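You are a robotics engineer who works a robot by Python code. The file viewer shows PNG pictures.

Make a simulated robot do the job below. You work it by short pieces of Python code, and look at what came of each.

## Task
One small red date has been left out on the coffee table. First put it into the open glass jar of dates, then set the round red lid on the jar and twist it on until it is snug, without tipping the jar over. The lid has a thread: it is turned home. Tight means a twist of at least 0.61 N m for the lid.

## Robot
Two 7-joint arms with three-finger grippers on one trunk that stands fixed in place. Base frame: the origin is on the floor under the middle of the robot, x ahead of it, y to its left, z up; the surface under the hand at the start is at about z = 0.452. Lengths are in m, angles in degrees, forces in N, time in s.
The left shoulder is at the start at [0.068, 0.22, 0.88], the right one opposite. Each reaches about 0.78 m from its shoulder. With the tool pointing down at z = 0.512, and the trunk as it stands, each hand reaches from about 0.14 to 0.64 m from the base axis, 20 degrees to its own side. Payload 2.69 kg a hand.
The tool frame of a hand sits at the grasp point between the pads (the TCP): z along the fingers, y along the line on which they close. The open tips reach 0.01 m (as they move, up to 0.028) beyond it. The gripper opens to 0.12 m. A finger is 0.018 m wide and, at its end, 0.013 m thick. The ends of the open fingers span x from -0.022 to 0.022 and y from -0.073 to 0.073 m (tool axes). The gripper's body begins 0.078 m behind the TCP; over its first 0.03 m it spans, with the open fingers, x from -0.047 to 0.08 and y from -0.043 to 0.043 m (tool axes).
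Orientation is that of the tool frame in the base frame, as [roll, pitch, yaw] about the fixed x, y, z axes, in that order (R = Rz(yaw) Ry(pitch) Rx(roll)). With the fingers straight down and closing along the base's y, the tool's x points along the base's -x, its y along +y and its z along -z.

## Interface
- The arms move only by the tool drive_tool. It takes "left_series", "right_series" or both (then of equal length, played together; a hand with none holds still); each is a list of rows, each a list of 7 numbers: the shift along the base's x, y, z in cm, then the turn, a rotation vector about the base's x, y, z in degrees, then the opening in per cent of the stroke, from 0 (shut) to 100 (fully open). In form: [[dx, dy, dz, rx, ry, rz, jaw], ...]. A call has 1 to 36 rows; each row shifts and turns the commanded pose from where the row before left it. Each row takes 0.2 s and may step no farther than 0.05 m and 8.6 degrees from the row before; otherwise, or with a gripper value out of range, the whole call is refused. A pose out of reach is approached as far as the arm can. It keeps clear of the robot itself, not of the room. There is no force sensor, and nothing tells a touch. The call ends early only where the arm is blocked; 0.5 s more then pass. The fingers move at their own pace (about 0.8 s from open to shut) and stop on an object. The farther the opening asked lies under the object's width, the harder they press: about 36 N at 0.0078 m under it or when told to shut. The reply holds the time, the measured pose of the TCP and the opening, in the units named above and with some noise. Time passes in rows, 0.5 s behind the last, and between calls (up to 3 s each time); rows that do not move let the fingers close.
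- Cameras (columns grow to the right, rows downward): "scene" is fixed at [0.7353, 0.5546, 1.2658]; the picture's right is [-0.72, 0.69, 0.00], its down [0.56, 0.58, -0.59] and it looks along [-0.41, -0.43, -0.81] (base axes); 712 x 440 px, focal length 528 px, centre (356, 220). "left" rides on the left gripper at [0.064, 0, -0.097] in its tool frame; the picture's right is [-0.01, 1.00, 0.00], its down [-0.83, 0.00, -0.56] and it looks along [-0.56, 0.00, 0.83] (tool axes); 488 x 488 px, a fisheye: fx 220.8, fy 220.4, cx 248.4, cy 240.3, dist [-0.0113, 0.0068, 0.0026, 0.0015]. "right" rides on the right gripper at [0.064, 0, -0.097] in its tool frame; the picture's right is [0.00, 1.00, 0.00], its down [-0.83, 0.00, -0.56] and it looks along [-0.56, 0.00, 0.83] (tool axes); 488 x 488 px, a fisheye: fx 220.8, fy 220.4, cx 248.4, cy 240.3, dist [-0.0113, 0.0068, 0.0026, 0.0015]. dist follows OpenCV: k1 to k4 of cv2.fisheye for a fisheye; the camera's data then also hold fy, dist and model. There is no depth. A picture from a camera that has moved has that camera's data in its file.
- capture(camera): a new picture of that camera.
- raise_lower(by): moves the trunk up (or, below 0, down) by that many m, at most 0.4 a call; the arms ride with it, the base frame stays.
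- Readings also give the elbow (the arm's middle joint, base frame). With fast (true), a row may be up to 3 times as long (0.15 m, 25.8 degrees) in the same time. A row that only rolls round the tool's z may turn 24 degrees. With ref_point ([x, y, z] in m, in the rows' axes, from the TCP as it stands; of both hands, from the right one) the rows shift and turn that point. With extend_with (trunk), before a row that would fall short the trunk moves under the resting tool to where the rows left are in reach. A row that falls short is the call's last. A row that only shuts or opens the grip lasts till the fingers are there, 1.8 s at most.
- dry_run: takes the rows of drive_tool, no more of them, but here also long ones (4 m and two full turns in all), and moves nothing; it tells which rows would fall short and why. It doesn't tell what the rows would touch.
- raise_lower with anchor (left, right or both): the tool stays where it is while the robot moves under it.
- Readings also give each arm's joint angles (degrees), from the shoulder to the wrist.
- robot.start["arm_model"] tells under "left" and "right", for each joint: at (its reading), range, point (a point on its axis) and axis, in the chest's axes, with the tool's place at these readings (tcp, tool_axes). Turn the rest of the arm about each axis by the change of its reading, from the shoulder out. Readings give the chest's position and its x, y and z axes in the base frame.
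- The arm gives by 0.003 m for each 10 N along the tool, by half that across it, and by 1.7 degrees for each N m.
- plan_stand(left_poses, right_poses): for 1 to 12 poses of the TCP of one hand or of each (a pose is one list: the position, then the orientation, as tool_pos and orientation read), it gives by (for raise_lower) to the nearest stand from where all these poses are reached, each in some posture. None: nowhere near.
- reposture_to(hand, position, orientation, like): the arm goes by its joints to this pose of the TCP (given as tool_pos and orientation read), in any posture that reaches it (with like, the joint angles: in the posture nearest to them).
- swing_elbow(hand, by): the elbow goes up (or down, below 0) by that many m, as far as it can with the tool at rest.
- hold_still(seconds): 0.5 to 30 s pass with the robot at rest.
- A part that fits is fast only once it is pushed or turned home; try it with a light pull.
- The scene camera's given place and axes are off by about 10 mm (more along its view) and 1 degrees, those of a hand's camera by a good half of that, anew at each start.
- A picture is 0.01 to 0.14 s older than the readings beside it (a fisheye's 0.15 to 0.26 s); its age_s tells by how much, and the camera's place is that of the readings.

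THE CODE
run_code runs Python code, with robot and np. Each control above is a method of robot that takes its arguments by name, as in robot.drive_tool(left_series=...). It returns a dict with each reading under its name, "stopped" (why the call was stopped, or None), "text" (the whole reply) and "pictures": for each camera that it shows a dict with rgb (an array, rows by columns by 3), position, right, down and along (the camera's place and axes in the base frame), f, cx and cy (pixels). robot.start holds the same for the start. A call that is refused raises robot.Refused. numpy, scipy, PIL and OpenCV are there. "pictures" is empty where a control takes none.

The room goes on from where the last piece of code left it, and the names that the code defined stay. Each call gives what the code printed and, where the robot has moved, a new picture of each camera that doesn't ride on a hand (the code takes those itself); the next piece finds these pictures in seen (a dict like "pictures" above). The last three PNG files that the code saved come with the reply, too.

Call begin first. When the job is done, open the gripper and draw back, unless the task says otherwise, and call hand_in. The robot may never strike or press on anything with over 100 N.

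Request:
begin()

```text
The code runs in /workdir/runs/start0.
time_s: 0.0
left_tool_pos: [0.3736, 0.3846, 0.8825]
left_orientation: [-180.0, 0.1, 179.9]
left_width: 0.12
left_joint angles: [169.6, -21.9, -77.6, 97.6, 47.8, -91.2, -71.5]
left_elbow: [0.2687, 0.14, 1.0773]
right_tool_pos: [0.4001, 0.0737, 0.8461]
right_orientation: [179.9, 0.0, 180.0]
right_width: 0.1199
right_joint angles: [152.5, -1.8, 91.1, 74.7, 117.7, 97.3, -101.4]
right_elbow: [0.324, -0.1845, 1.0193]
trunk travel left (down, up): [-0.25, 0.188]
chest position: [0.0519, 0.0017, 0.8919]
chest axes: [[0.8295, 0.0, -0.5585], [0.0, 1.0, 0.0], [0.5585, 0.0, 0.8295]]
at 0 s; pictures: scene
```

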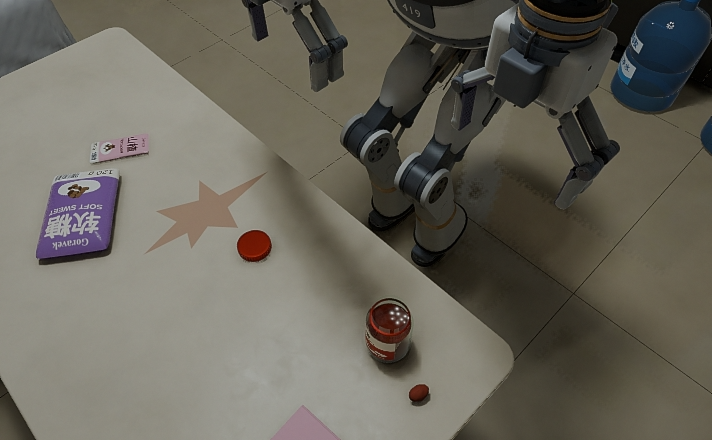

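```python
import pprint
from PIL import Image
s=robot.start
pprint.pprint({k:v for k,v in s.items() if k!='pictures'})
for k,p in s['pictures'].items():
    print(k,{a:b for a,b in p.items() if a!='rgb'})
for c in ['left','right']:
    r=robot.capture(camera=c)
    p=r['pictures'][c]
    print(c,{a:b for a,b in p.items() if a!='rgb'})
    Image.fromarray(p['rgb']).resize((976,976),Image.LANCZOS).save(c+'.png')
Image.fromarray(s['pictures']['scene']['rgb']).resize((1424,880),Image.LANCZOS).save('scene.png')
```

```text
{'arm_model': {'left': {'at': [169.62,
                               -21.88,
                               -77.62,
                               97.63,
                               47.78,
                               -91.18,
                               -71.49],
                        'axis': [[0.0, -1.0, 0.0],
                                 [-0.9836, 0.0, 0.1802],
                                 [-0.1673, 0.3726, -0.9128],
                                 [-0.9463, 0.199, 0.2546],
                                 [-0.2518, -0.9479, -0.1953],
                                 [0.7858, -0.3181, 0.5303],
                                 [-0.5595, -0.0004, 0.8288]],
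                        'point': [[0.02, 0.1542, 0.0],
                                  [0.02, 0.2202, 0.0],
                                  [0.0346, 0.1877, 0.0797],
                                  [0.0765, 0.1374, 0.2748],
                                  [0.1039, 0.2119, 0.3185],
                                  [0.15, 0.3851, 0.3542],
                                  [0.1807, 0.3851, 0.3086]],
                        'range': [[-66.0, 170.0],
                                  [-23.0, 147.0],
                                  [-147.0, 147.0],
                                  [2.0, 144.0],
                                  [-164.0, 164.0],
                                  [-115.0, 115.0],
                                  [-172.0, 172.0]],
                        'slides': [False,
                                   False,
                                   False,
                                   False,
                                   False,
                                   False,
                                   False],
                        'tcp': [0.2733, 0.3852, 0.1715],
                        'tool_axes': [[-0.8288, 0.0007, -0.5595],
                                      [0.0003, 1.0, 0.0008],
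                                      [0.5595, 0.0004, -0.8288]]},
               'right': {'at': [152.52,
                                -1.82,
                                91.06,
                                74.7,
                                117.68,
                                97.32,
                                -101.4],
                         'axis': [[0.0, -1.0, 0.0],
                                  [0.8872, 0.0, -0.4615],
                                  [0.4612, 0.0318, 0.8867],
                                  [-0.8867, -0.0185, 0.4619],
                                  [0.0917, 0.9723, 0.2151],
                                  [-0.8132, 0.1978, -0.5474],
                                  [0.5584, -0.0002, -0.8296]],
                         'point': [[0.02, -0.1542, 0.0],
                                   [0.02, -0.2202, 0.0],
                                   [0.0603, -0.2174, 0.0775],
                                   [0.1534, -0.1827, 0.2577],
                                   [0.1741, -0.1056, 0.3005],
                                   [0.1909, 0.0721, 0.3398],
                                   [0.2216, 0.0721, 0.2942]],
                         'range': [[-66.0, 170.0],
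                                   [-23.0, 147.0],
                                   [-147.0, 147.0],
                                   [2.0, 144.0],
                                   [-164.0, 164.0],
                                   [-115.0, 115.0],
                                   [-172.0, 172.0]],
                         'slides': [False,
                                    False,
                                    False,
                                    False,
                                    False,
                                    False,
                                    False],
                         'tcp': [0.314, 0.072, 0.157],
                         'tool_axes': [[-0.8296, 0.0001, -0.5584],
                                       [0.0002, 1.0, -0.0001],
                                       [0.5584, -0.0002, -0.8296]]}},
 'chest axes': [[0.8295, 0.0, -0.5585], [0.0, 1.0, 0.0], [0.5585, 0.0, 0.8295]],
 'chest position': [0.0519, 0.0017, 0.8919],
 'left_elbow': [0.2687, 0.14, 1.0773],
 'left_joint angles': [169.6, -21.9, -77.6, 97.6, 47.8, -91.2, -71.5],
 'left_orientation': [-180.0, 0.1, 179.9],
 'left_tool_pos': [0.3736, 0.3846, 0.8825],
 'left_width': 0.12,
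 'right_elbow': [0.324, -0.1845, 1.0193],
 'right_joint angles': [152.5, -1.8, 91.1, 74.7, 117.7, 97.3, -101.4],
 'right_orientation': [179.9, 0.0, 180.0],
 'right_tool_pos': [0.4001, 0.0737, 0.8461],
 'right_width': 0.1199,
 'stopped': None,
 'text': 'time_s: 0.0\n'
         'left_tool_pos: [0.3736, 0.3846, 0.8825]\n'
         'left_orientation: [-180.0, 0.1, 179.9]\n'
         'left_width: 0.12\n'
         'left_joint angles: [169.6, -21.9, -77.6, 97.6, 47.8, -91.2, -71.5]\n'
         'left_elbow: [0.2687, 0.14, 1.0773]\n'
         'right_tool_pos: [0.4001, 0.0737, 0.8461]\n'
         'right_orientation: [179.9, 0.0, 180.0]\n'
         'right_width: 0.1199\n'
         'right_joint angles: [152.5, -1.8, 91.1, 74.7, 117.7, 97.3, -101.4]\n'
         'right_elbow: [0.324, -0.1845, 1.0193]\n'
         'trunk travel left (down, up): [-0.25, 0.188]\n'
         'chest position: [0.0519, 0.0017, 0.8919]\n'
         'chest axes: [[0.8295, 0.0, -0.5585], [0.0, 1.0, 0.0], [0.5585, 0.0, '
         '0.8295]]',
 'time_s': 0.0,
 'trunk travel left (down, up)': [-0.25, 0.188]}
scene {'position': array([0.7353, 0.5546, 1.2658]), 'right': array([-0.7235,  0.6904,  0.    ]), 'down': array([ 0.5559,  0.5825, -0.593 ]), 'along': array([-0.4094, -0.429 , -0.8052]), 'f': 528.2, 'cx': 356.0, 'cy': 220.0, 'age_s': 0.1}
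right {'position': array([0.3348, 0.0723, 0.9429]), 'right': array([-3.8e-03,  1.0e+00, -8.0e-04]), 'down': array([0.8311, 0.0037, 0.5561]), 'along': array([ 0.5561,  0.0015, -0.8311]), 'f': 220.8, 'cx': 248.4, 'cy': 240.3, 'fy': 220.4, 'dist': array([-0.0113,  0.0068,  0.0026,  0.0015]), 'model': 'fisheye', 'age_s': 0.166}
left {'position': array([0.3093, 0.3847, 0.9789]), 'right': array([ 5.1e-03,  1.0e+00, -1.0e-04]), 'down': array([ 0.8313, -0.0041,  0.5557]), 'along': array([ 0.5557, -0.003 , -0.8313]), 'f': 220.8, 'cx': 248.4, 'cy': 240.3, 'fy': 220.4, 'dist': array([-0.0113,  0.0068,  0.0026,  0.0015]), 'model': 'fisheye', 'age_s': 0.216}
left {'position': array([0.3093, 0.3847, 0.9789]), 'right': array([ 5.1e-03,  1.0e+00, -1.0e-04]), 'down': array([ 0.8313, -0.0041,  0.5557]), 'along': array([ 0.5557, -0.003 , -0.8313]), 'f': 220.8, 'cx': 248.4, 'cy': 240.3, 'fy': 220.4, 'dist': array([-0.0113,  0.0068,  0.0026,  0.0015]), 'model': 'fisheye', 'age_s': 0.216}
right {'position': array([0.3348, 0.0723, 0.9429]), 'right': array([-3.8e-03,  1.0e+00, -8.0e-04]), 'down': array([0.8311, 0.0037, 0.5561]), 'along': array([ 0.5561,  0.0015, -0.8311]), 'f': 220.8, 'cx': 248.4, 'cy': 240.3, 'fy': 220.4, 'dist': array([-0.0113,  0.0068,  0.0026,  0.0015]), 'model': 'fisheye', 'age_s': 0.166}
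at 0 s; pictures: left.png, right.png, scene.png
```

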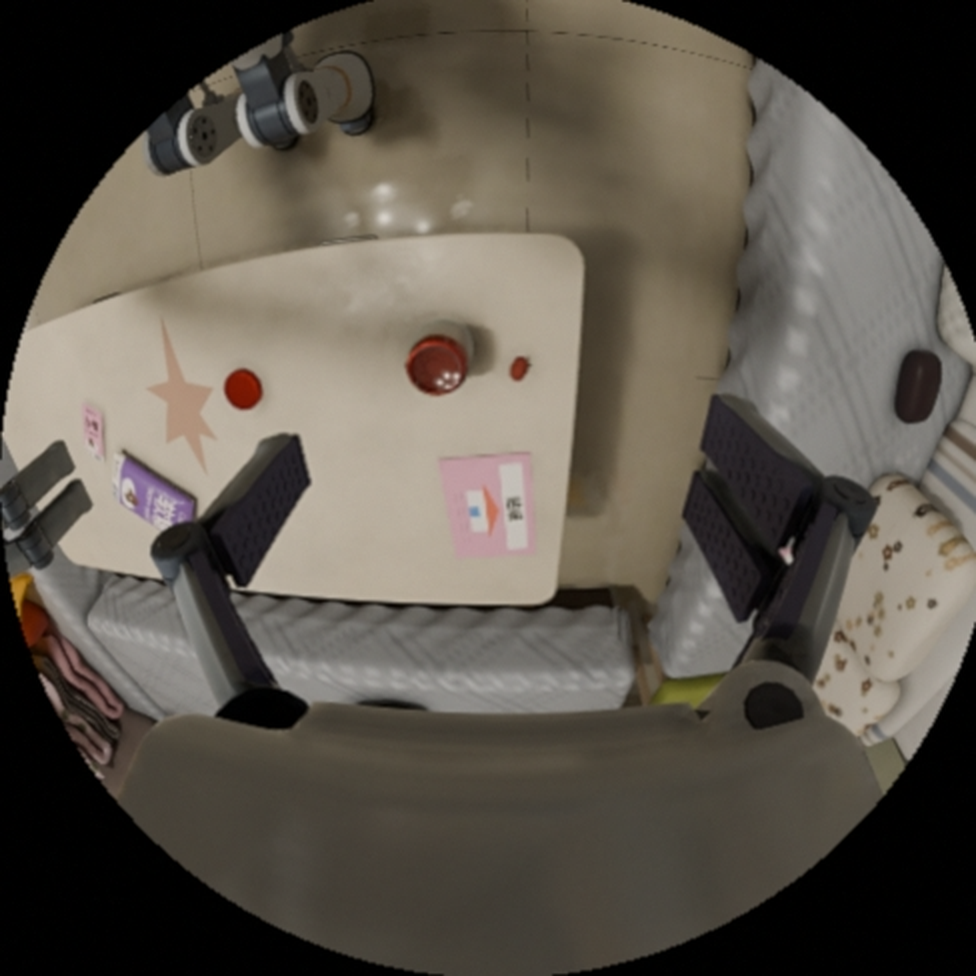

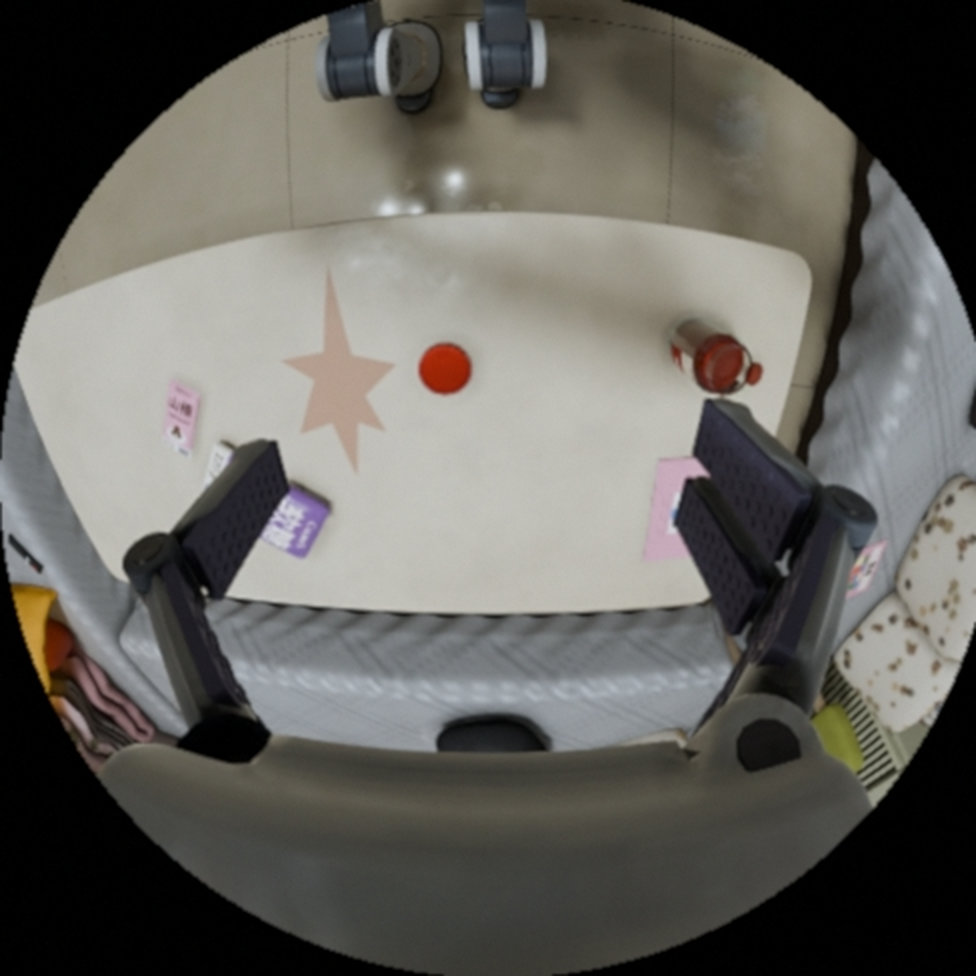

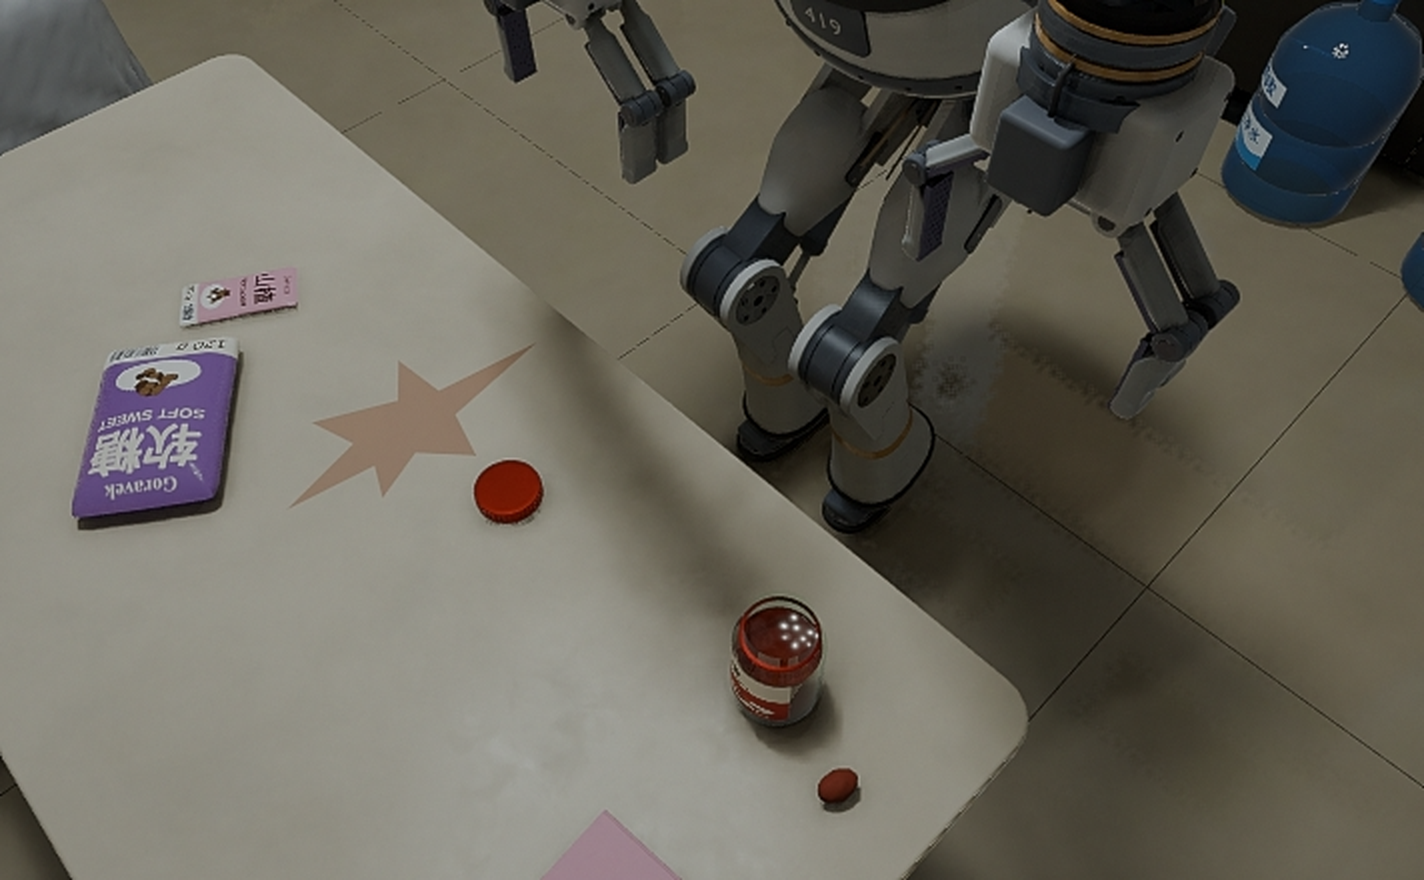

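```python
import cv2
from scipy.spatial.transform import Rotation as Rot
from scipy.optimize import least_squares
np.set_printoptions(precision=4,suppress=True)
def camR(p): 
    return np.array([p['right'],p['down'],p['along']],float)
def ray(p,u,v):
    if p.get('model')=='fisheye':
        K=np.array([[p['f'],0,p['cx']],[0,p['fy'],p['cy']],[0,0,1]])
        x=(u-p['cx'])/p['f']; y=(v-p['cy'])/p['fy']; td=np.hypot(x,y); k=p['dist']
        th=td
        for _ in range(20):
            th=td/(1+k[0]*th**2+k[1]*th**4+k[2]*th**6+k[3]*th**8)
        d=np.array([np.sin(th)*x/max(td,1e-9),np.sin(th)*y/max(td,1e-9),np.cos(th)])
    else:
        d=np.array([(u-p['cx'])/p['f'],(v-p['cy'])/p['f'],1]); d/=np.linalg.norm(d)
    d=camR(p).T@d
    return np.array(p['position'],float),d/np.linalg.norm(d)
def proj(p,X):
    X=np.atleast_2d(X); c=(X-p['position'])@camR(p).T
    if p.get('model')=='fisheye':
        r=np.hypot(c[:,0],c[:,1]); th=np.arctan2(r,c[:,2]); k=p['dist']
        td=th*(1+k[0]*th**2+k[1]*th**4+k[2]*th**6+k[3]*th**8)
        return np.c_[p['cx']+p['f']*td*c[:,0]/np.maximum(r,1e-12),p['cy']+p['fy']*td*c[:,1]/np.maximum(r,1e-12)]
    return np.c_[p['cx']+p['f']*c[:,0]/c[:,2],p['cy']+p['f']*c[:,1]/c[:,2]]
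def onz(p,u,v,z):
    o,d=ray(p,u,v); return o+d*(z-o[2])/d[2]
def tri(obs):
    A=np.zeros((3,3));b=np.zeros(3);rs=[]
    for p,u,v in obs:
        o,d=ray(p,u,v);M=np.eye(3)-np.outer(d,d);A+=M;b+=M@o;rs.append((o,M))
    X=np.linalg.solve(A,b)
    return X,[round(float(np.linalg.norm(M@(X-o))),4) for o,M in rs]
def cap(c):
    r=robot.capture(camera=c); return r['pictures'][c]
def crop(p,u,v,h,name,S=900,gain=1.0):
    im=p['rgb']; u=int(round(u));v=int(round(v))
    M=np.array([[2*h/S,0,u-h],[0,2*h/S,v-h]],float)
    o=cv2.warpAffine(im,M,(S,S),flags=cv2.INTER_CUBIC|cv2.WARP_INVERSE_MAP)
    o=np.clip(o.astype(float)*gain,0,255).astype(np.uint8)
    st=10 if h<=60 else (20 if h<=130 else 50)
    for t in range((u-h)//st*st+st,u+h,st):
        x=int((t-(u-h))*S/2/h); cv2.line(o,(x,0),(x,8),(0,255,255),1); cv2.putText(o,str(t),(x-12,22),0,0.4,(0,255,255),1)
    for t in range((v-h)//st*st+st,v+h,st):
        y=int((t-(v-h))*S/2/h); cv2.line(o,(0,y),(8,y),(0,255,255),1); cv2.putText(o,str(t),(10,y+4),0,0.4,(0,255,255),1)
    if name: Image.fromarray(o).save(name)
    return o
S0=robot.start['pictures']['scene']; L0=cap('left'); R0=cap('right')
print('lid',tri([(S0,254,244),(L0,121.5,194.5),(R0,222.5,184)]))
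print('date',tri([(S0,419,393),(L0,260,184),(R0,377.5,187)]))
print('jar',tri([(S0,390,315),(L0,218,183),(R0,361,182)]))
crop(S0,395,350,60,'a.png',gain=1.6);crop(L0,235,180,45,'b.png');crop(R0,360,180,45,'c.png')
```

```text
lid (array([0.501 , 0.0198, 0.4492]), [0.01, 0.0025, 0.0091])
date (array([0.4887, 0.4175, 0.4516]), [0.0134, 0.0058, 0.0079])
jar (array([0.4572, 0.3203, 0.5289]), [0.0125, 0.0046, 0.0091])
at 0 s; pictures: a.png, b.png, c.png
```

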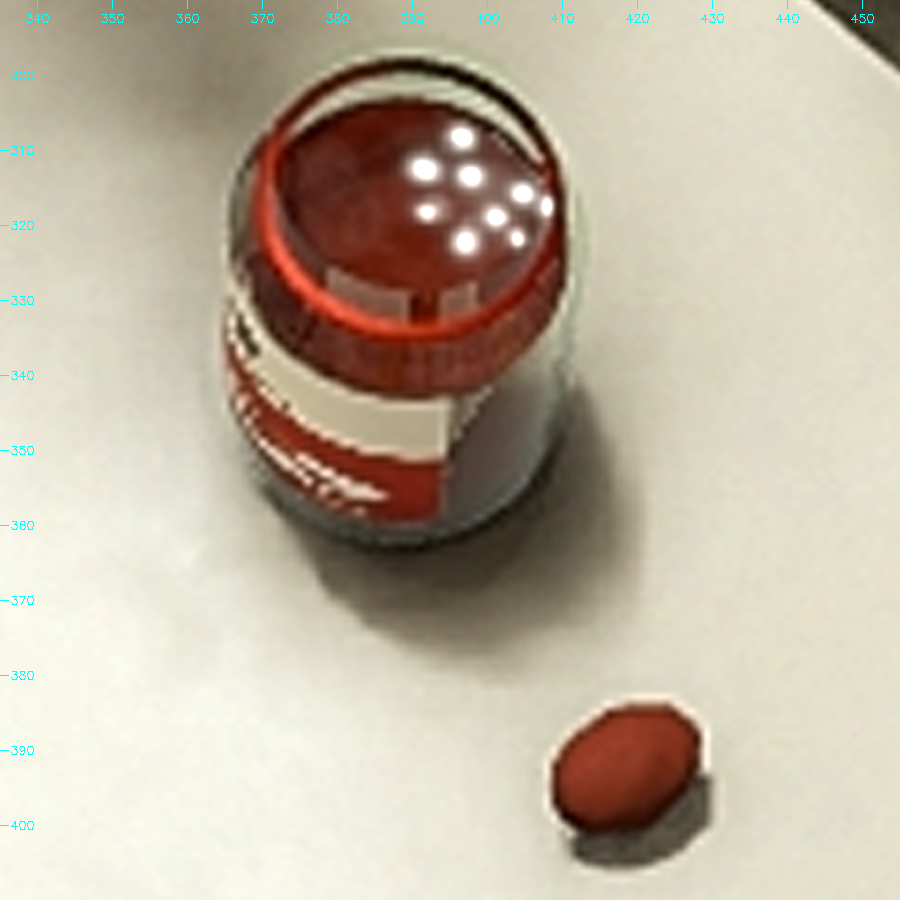

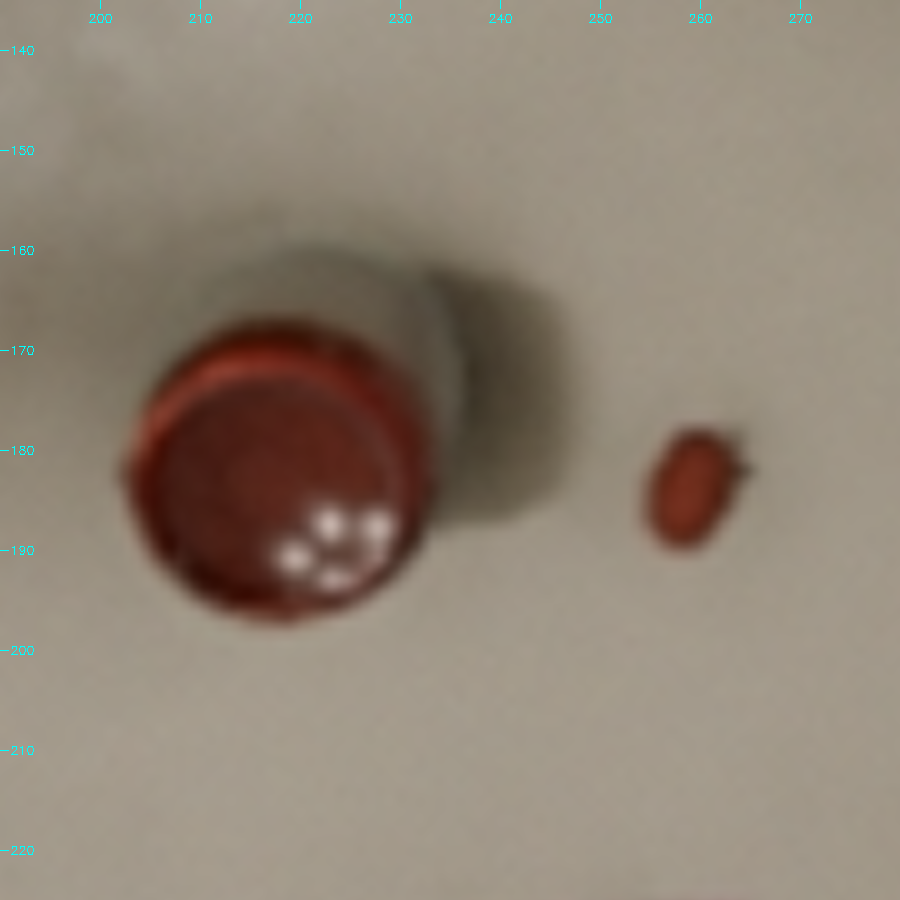

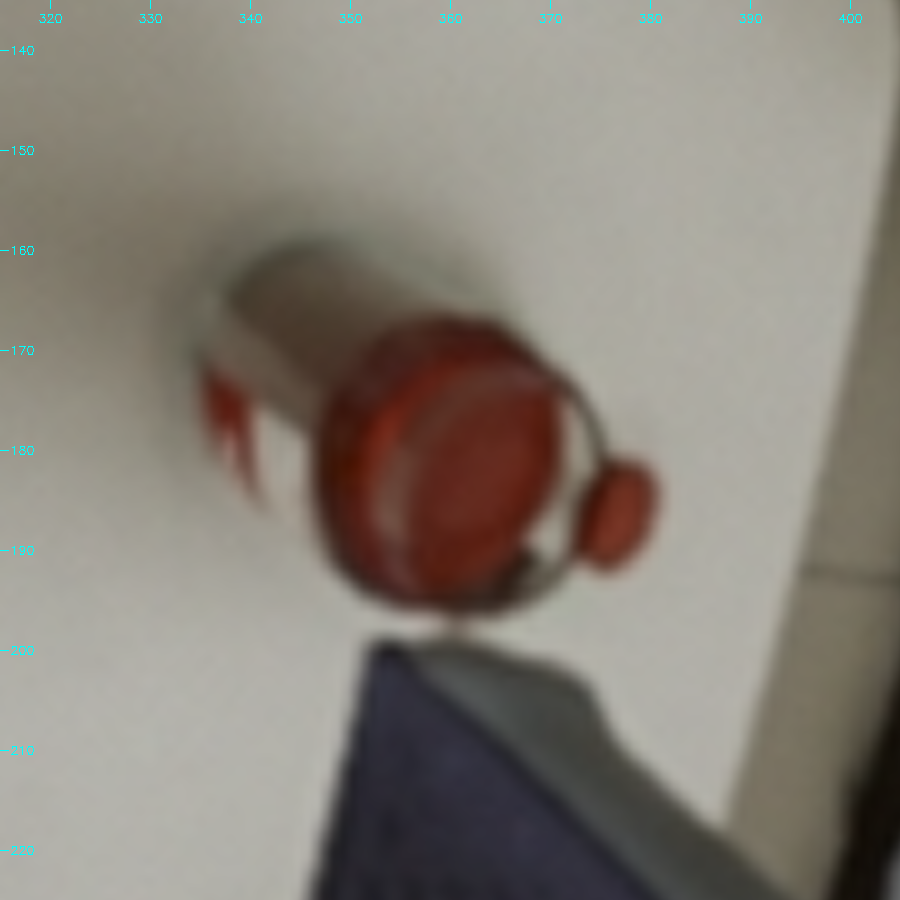

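```python
def Rdown(yaw=0):  # yaw 0 = start orientation (tool x along -x)
    return Rot.from_euler('z',yaw,degrees=True)*Rot.from_matrix(np.diag([-1.,1,-1]))
def Rside(az,tilt):
    # fingers point along azimuth az, tilted down by tilt, camera (tool x) up
    a=np.radians(az);t=np.radians(tilt)
    z=np.array([np.cos(a)*np.cos(t),np.sin(a)*np.cos(t),-np.sin(t)])
    x=np.array([np.cos(a)*np.sin(t),np.sin(a)*np.sin(t),np.cos(t)])
    return Rot.from_matrix(np.c_[x,np.cross(z,x),z])
def pose(p,R): return [float(x) for x in p]+[float(x) for x in R.as_euler('xyz',degrees=True)]
J=[0.457,0.32]
def ps(**k):
    try:
        r=robot.plan_stand(**k); return r['text']
    except robot.Refused as e: return 'REF '+str(e)
print('right down at jar',ps(right_poses=[pose(J+[0.55],Rdown(0))]))
for az in [45,60,75,90]:
  for t in [5,15,25]:
    print('right side',az,t,ps(right_poses=[pose(J+[0.495],Rside(az,t))],left_poses=[pose(J+[0.55],Rdown(y)) for y in (0,-90,180)]))
print('left at lid',ps(left_poses=[pose([0.5,0.02,0.465],Rdown(0))]))
print('left at date',ps(left_poses=[pose([0.49,0.42,0.465],Rdown(0))]))
```

```text
right down at jar by: None
right side 45 5 by: -0.2
right side 45 15 by: -0.2
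right side 45 25 by: -0.2
right side 60 5 by: -0.2
right side 60 15 by: -0.2
right side 60 25 by: -0.2
right side 75 5 by: -0.2
right side 75 15 by: -0.2
right side 75 25 by: -0.2
right side 90 5 by: -0.2
right side 90 15 by: -0.2
right side 90 25 by: -0.2
left at lid by: None
left at date by: -0.2
at 0 s; pictures: scene
```

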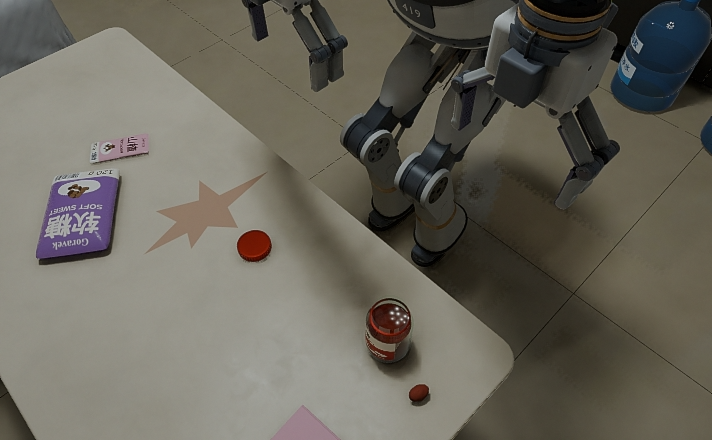

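```python
for y in [-135,-90,-45,0,45,90,135,180]:
    print(y,'L lid',ps(left_poses=[pose([0.5,0.02,0.465],Rdown(y))]),'| R lid',ps(right_poses=[pose([0.5,0.02,0.465],Rdown(y))]),'| L date',ps(left_poses=[pose([0.49,0.42,0.465],Rdown(y))]),'| L jar',ps(left_poses=[pose([0.457,0.32,0.55],Rdown(y))]))
r=robot.dry_run(left_series=[[12.6,-36.5,-30,0,0,0,100],[0,0,-11.7,0,0,0,100]]);print(r['text'])
r=robot.dry_run(left_series=[[11.6,3.5,-30,0,0,0,100],[0,0,-11.7,0,0,0,100]]);print(r['text'])
```

```text
-135 L lid by: 0.0 | R lid by: -0.2 | L date by: -0.2 | L jar by: 0.0
-90 L lid by: None | R lid by: -0.2 | L date by: -0.2 | L jar by: 0.0
-45 L lid by: None | R lid by: -0.2 | L date by: -0.2 | L jar by: 0.0
0 L lid by: None | R lid by: -0.2 | L date by: -0.2 | L jar by: 0.0
45 L lid by: 0.0 | R lid by: -0.2 | L date by: -0.2 | L jar by: 0.0
90 L lid by: None | R lid by: -0.2 | L date by: -0.2 | L jar by: 0.0
135 L lid by: None | R lid by: -0.2 | L date by: -0.2 | L jar by: 0.0
180 L lid by: 0.0 | R lid by: -0.2 | L date by: -0.2 | L jar by: 0.0
left hand would fall short: row 1, 2 (row 1: joint 1, 2 at its end (1 is at the shoulder); short by 0.474 m and 0.0 degrees; the last pose is in reach with the trunk moved by 0.05 m; with extend_with the robot looks for a place from which the rows are in reach)
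every row is in reach
at 0 s; pictures: scene
```

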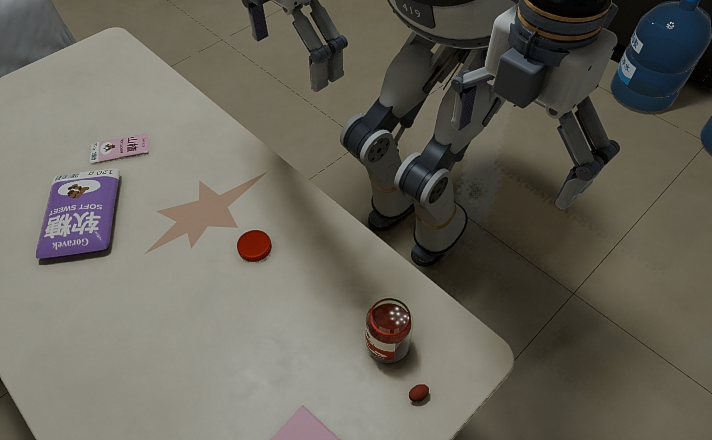

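```python
last=dict(robot.start)
def meas(h,r=None):
    r=r or last
    return np.array(r[h+'_tool_pos'],float),Rot.from_euler('xyz',r[h+'_orientation'],degrees=True)
cmd={h:[*meas(h),100.] for h in ('left','right')}
def upd(r):
    last.update({k:v for k,v in r.items() if k!='pictures'}); return r
def status(h):
    p,R=meas(h); e=(R*cmd[h][1].inv()).as_rotvec(degrees=True)
    print(h,'pos',p,'ori',last[h+'_orientation'],'w',last[h+'_width'],'err mm',np.round((p-cmd[h][0])*1000,1),'deg',np.round(e,2),'q',last[h+'_joint angles'])
def mkrows(h,p=None,R=None,jaw=None,step=0.03,rstep=7,n=None):
    p0,R0,j0=cmd[h]
    p=p0 if p is None else np.array(p,float); R=R0 if R is None else R; jaw=j0 if jaw is None else jaw
    dp=p-p0; rv=(R*R0.inv()).as_rotvec(degrees=True)
    if n is None: n=max(1,int(np.ceil(np.linalg.norm(dp)/step)),int(np.ceil(np.linalg.norm(rv)/rstep)))
    return [[*map(float,dp/n*100),*map(float,rv/n),float(jaw)] for _ in range(n)],[p,R,jaw]
def move(h,p=None,R=None,jaw=None,step=0.03,rstep=7,n=None,check=True,quiet=False,wait=0):
    rows,tgt=mkrows(h,p,R,jaw,step,rstep,n)
    rows+= [[0,0,0,0,0,0,float(tgt[2])]]*wait
    for i in range(0,len(rows),36):
        ch=rows[i:i+36]
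        if check:
            d=robot.dry_run(**{h+'_series':ch})
            if 'every row is in reach' not in d['text']:
                print('DRY:',d['text']); raise RuntimeError('reach')
        r=upd(robot.drive_tool(**{h+'_series':ch}))
        if r['stopped']:
            print('STOPPED',r['stopped'],r['text']); cmd[h]=[*meas(h),tgt[2]]; raise RuntimeError('stopped')
    cmd[h]=tgt
    if not quiet: status(h)
    return r
shots=[]
def shot(h,tag=''):
    r=robot.capture(camera=h); p=r['pictures'][h]; upd(r)
    p=dict(p); p['tool']=meas(h); p['hand']=h; p['tag']=tag; shots.append(p); return p
def save(p,name,S=976): Image.fromarray(p['rgb']).resize((S,S),Image.LANCZOS).save(name)
print(robot.capture(camera='left')['text'])
shot('left','start');shot('right','start')
r=move('left',[0.46,0.385,0.68],Rdown(0),wait=2)
print(r['text'])
p=shot('left');save(p,'a.png')
```

```text
taken
left pos [0.4608 0.385  0.6807] ori [-180.0, 0.0, 179.9] w 0.12 err mm [0.8 0.  0.7] deg [-0.   0.  -0.1] q [150.6, -15.2, -57.9, 93.1, 63.3, -66.6, -64.9]
time_s: 2.3
left_tool_pos: [0.4608, 0.385, 0.6807]
left_orientation: [-180.0, 0.0, 179.9]
left_width: 0.12
left_joint angles: [150.6, -15.2, -57.9, 93.1, 63.3, -66.6, -64.9]
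left_elbow: [0.3335, 0.1659, 0.9958]
right_tool_pos: [0.4002, 0.0738, 0.8462]
right_orientation: [179.9, 0.0, 180.0]
right_width: 0.1199
right_joint angles: [152.6, -1.8, 91.1, 74.7, 117.7, 97.4, -101.4]
right_elbow: [0.324, -0.1845, 1.0193]
left joints allow a turn about the tool's z of: [130.0, -10.0]
trunk travel left (down, up): [-0.25, 0.188]
chest position: [0.0521, 0.0018, 0.8916]
chest axes: [[0.8292, -0.0001, -0.5589], [0.0, 1.0, -0.0001], [0.5589, 0.0001, 0.8292]]
at 2 s; pictures: scene, a.png
```

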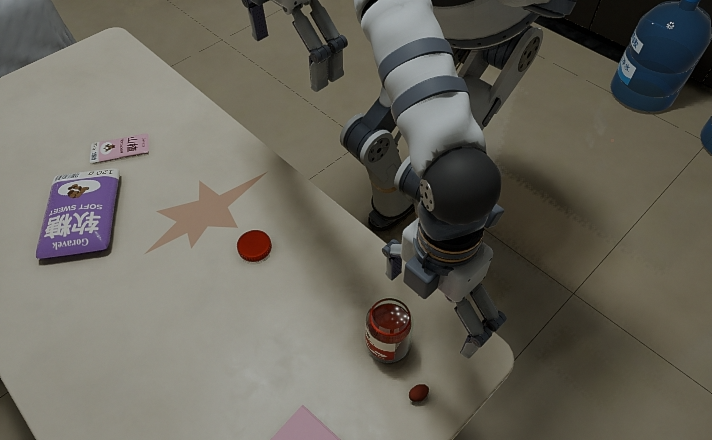

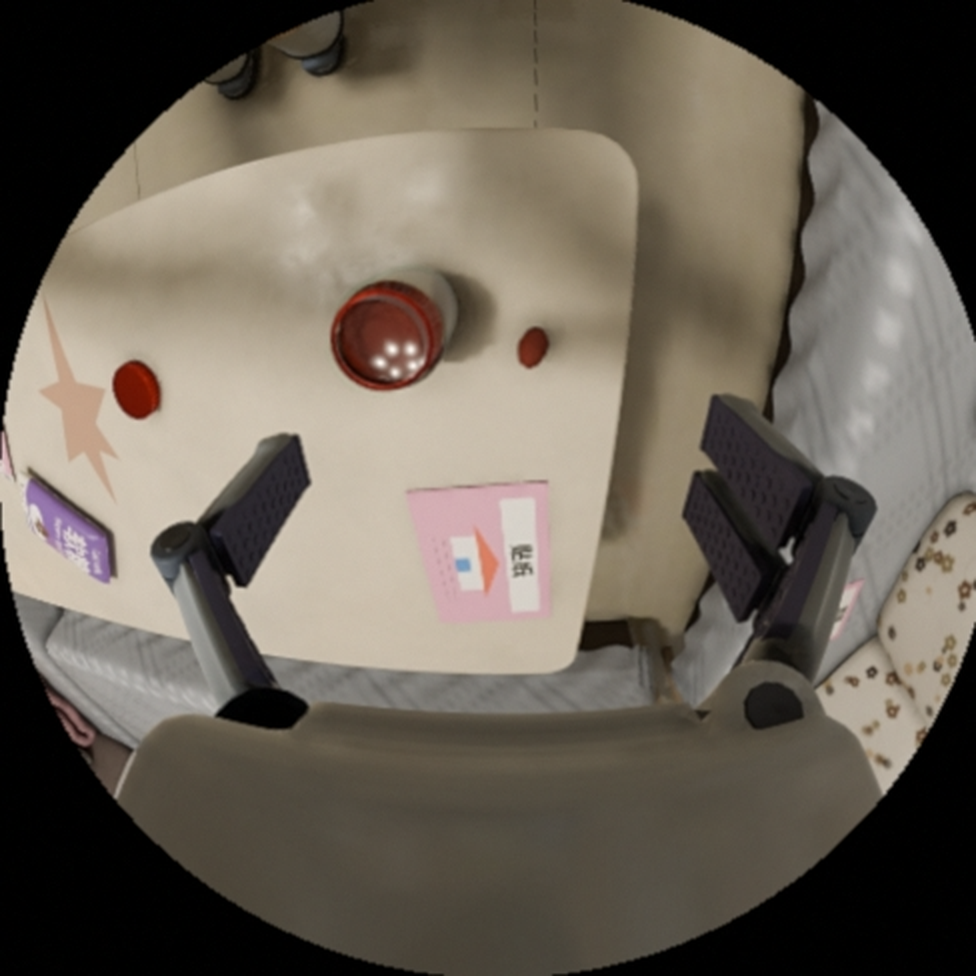

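```python
AM=robot.start['arm_model']
def fk(h,q,cp=None,ca=None,allpts=False):
    m=AM[h]; cp=np.array(last['chest position'] if cp is None else cp); ca=np.array(last['chest axes'] if ca is None else ca)
    T=np.eye(4); pts=[]
    for i in range(7):
        a=np.array(m['axis'][i]);a=a/np.linalg.norm(a);pt=np.array(m['point'][i])
        pts.append(T[:3,:3]@pt+T[:3,3])
        R=Rot.from_rotvec(a*np.radians(q[i]-m['at'][i])).as_matrix()
        A=np.eye(4);A[:3,:3]=R;A[:3,3]=pt-R@pt;T=T@A
    p=T[:3,:3]@np.array(m['tcp'])+T[:3,3]; R=T[:3,:3]@np.array(m['tool_axes']).T
    C=ca.T
    if allpts: return [cp+C@x for x in pts]+[cp+C@p]
    return cp+C@p,Rot.from_matrix(C@R)
p,R=fk('left',last['left_joint angles']);print(p,R.as_euler('xyz',degrees=True))
print(np.array(fk('left',last['left_joint angles'],allpts=True)))
for a in [-30,-60,-90,-120,-150,30,60,90,120]:
    print(a,robot.dry_run(left_series=[[0,0,0,0,0,a,100]])['text'])
```

```text
[0.4617 0.3856 0.6798] [-179.9401   -0.0715  179.9618]
[[0.0687 0.156  0.8804]
 [0.0687 0.222  0.8804]
 [0.144  0.1991 0.9182]
 [0.3322 0.1689 0.9957]
 [0.3908 0.2342 0.9731]
 [0.462  0.3859 0.9002]
 [0.4619 0.3858 0.8452]
 [0.4617 0.3856 0.6798]]
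-30 every row is in reach
-60 every row is in reach
-90 every row is in reach
-120 every row is in reach
-150 left hand would fall short: row 1 (row 1: joint 1, 7 at its end (1 is at the shoulder); short by 0.001 m and 13.0 degrees; another posture of the arm reaches the last pose; with extend_with the robot looks for a place from which the rows are in reach)
30 every row is in reach
60 every row is in reach
90 every row is in reach
120 every row is in reach
at 2 s; pictures: scene
```

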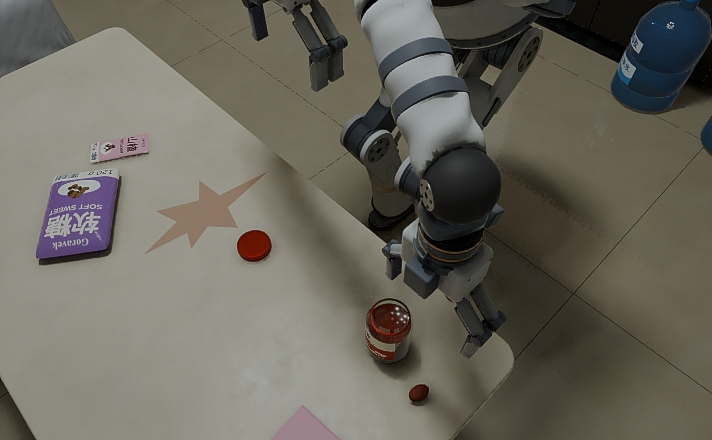

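```python
def sheet(ps,name,cols=3,S=488):
    rows=(len(ps)+cols-1)//cols
    im=np.zeros((rows*S,cols*S,3),np.uint8)
    for i,p in enumerate(ps):
        a=p['rgb'] if isinstance(p,dict) else p
        im[i//cols*S:(i//cols+1)*S,i%cols*S:(i%cols+1)*S]=cv2.resize(a,(S,S),interpolation=cv2.INTER_CUBIC)
    Image.fromarray(im).save(name)
n0=len(shots)
for pos,yaw in [([0.47,0.36,0.64],-45),([0.47,0.34,0.63],-90),([0.48,0.33,0.62],0),([0.47,0.36,0.63],60),([0.47,0.36,0.63],120),([0.47,0.36,0.63],175)]:
    move('left',pos,Rdown(yaw),wait=2,rstep=8)
    shot('left','cal')
sheet(shots[n0:],'a.png')
```

```text
left pos [0.4693 0.361  0.6395] ori [-179.8, -0.2, 134.7] w 0.12 err mm [-0.7  1.  -0.5] deg [ 0.    0.28 -0.3 ] q [151.8, -13.1, -46.2, 92.8, 58.8, -56.3, -104.3]
left pos [0.4711 0.3398 0.6287] ori [-179.8, -0.1, 89.9] w 0.12 err mm [ 1.1 -0.2 -1.3] deg [ 0.1  0.2 -0.1] q [155.3, -11.6, -38.0, 94.6, 52.8, -49.7, -144.0]
left pos [0.4806 0.3323 0.6193] ori [180.0, -0.1, -179.8] w 0.12 err mm [ 0.6  2.3 -0.7] deg [-0.   0.1  0.2] q [151.6, -14.2, -40.7, 92.1, 57.2, -52.1, -54.0]
left pos [0.4695 0.3614 0.6282] ori [-179.9, 0.0, -120.0] w 0.12 err mm [-0.5  1.4 -1.8] deg [-0.05 -0.09  0.  ] q [148.8, -14.1, -48.2, 92.8, 62.9, -57.0, -1.1]
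left pos [0.4694 0.3613 0.6298] ori [-179.9, -0.1, -59.7] w 0.12 err mm [-0.6  1.3 -0.2] deg [-0.04 -0.14  0.3 ] q [149.6, -13.9, -47.6, 93.3, 62.3, -56.4, 59.0]
left pos [0.4703 0.3619 0.6275] ori [-180.0, -0.1, -5.0] w 0.12 err mm [ 0.3  1.9 -2.5] deg [-0.01 -0.1   0.  ] q [150.4, -13.3, -46.7, 93.2, 61.2, -55.7, 114.3]
at 15 s; pictures: scene, a.png
```

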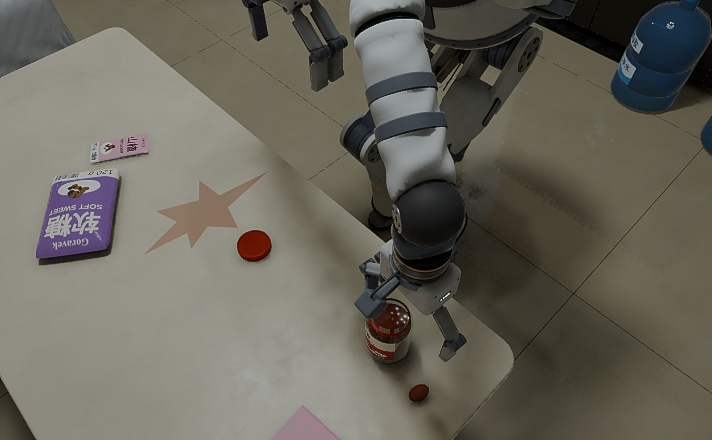

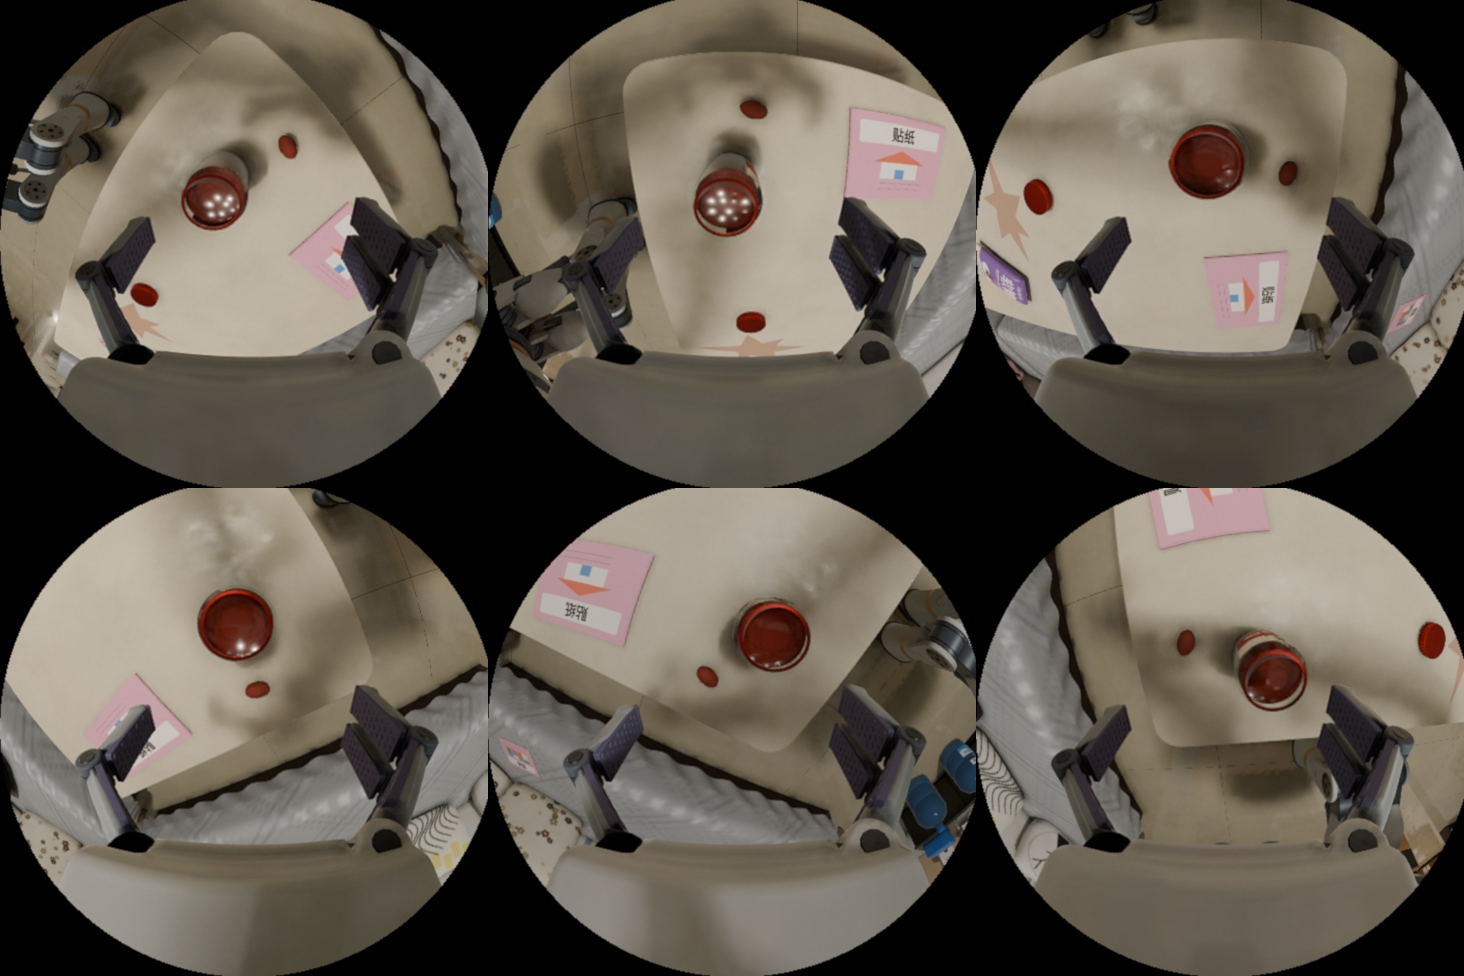

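```python
LS=[p for p in shots if p['hand']=='left']
print(len(LS))
cs=[]
for p in LS[2:]:
    u,v=proj(p,[0.457,0.32,0.53])[0]; cs.append(crop(p,u,v,55,None,S=500,gain=1.4))
sheet(cs,'a.png',S=500)
cs=[]
for p in LS[1:]:
    u,v=proj(p,[0.66,0.38,0.452])[0]; cs.append(crop(p,u,v,70,None,S=560,gain=1.2))
sheet(cs[:6],'b.png',S=560)
for p in LS:
    P,R=p['tool']; print(R.inv().apply(p['position']-P), (R.inv()*Rot.from_matrix(camR(p).T)).as_euler('xyz',degrees=True))
```

```text
8
[ 0.0641 -0.     -0.0965] [-33.6616  -0.0094  90.1915]
[ 0.0641 -0.002  -0.0963] [-33.7284  -0.0729  90.2564]
[ 0.063  -0.0008 -0.0964] [-33.914   -0.0462  90.1473]
[ 0.062  -0.0004 -0.097 ] [-33.9257  -0.0055  90.2727]
[ 0.0647 -0.0007 -0.0955] [-33.6438   0.0419  90.2746]
[ 0.0658 -0.0008 -0.0974] [-33.7285   0.0441  90.0585]
[ 0.0653  0.002  -0.0955] [-33.7171   0.088   90.32  ]
[ 0.0627  0.002  -0.096 ] [-33.7289   0.0688  90.2012]
at 15 s; pictures: a.png, b.png
```

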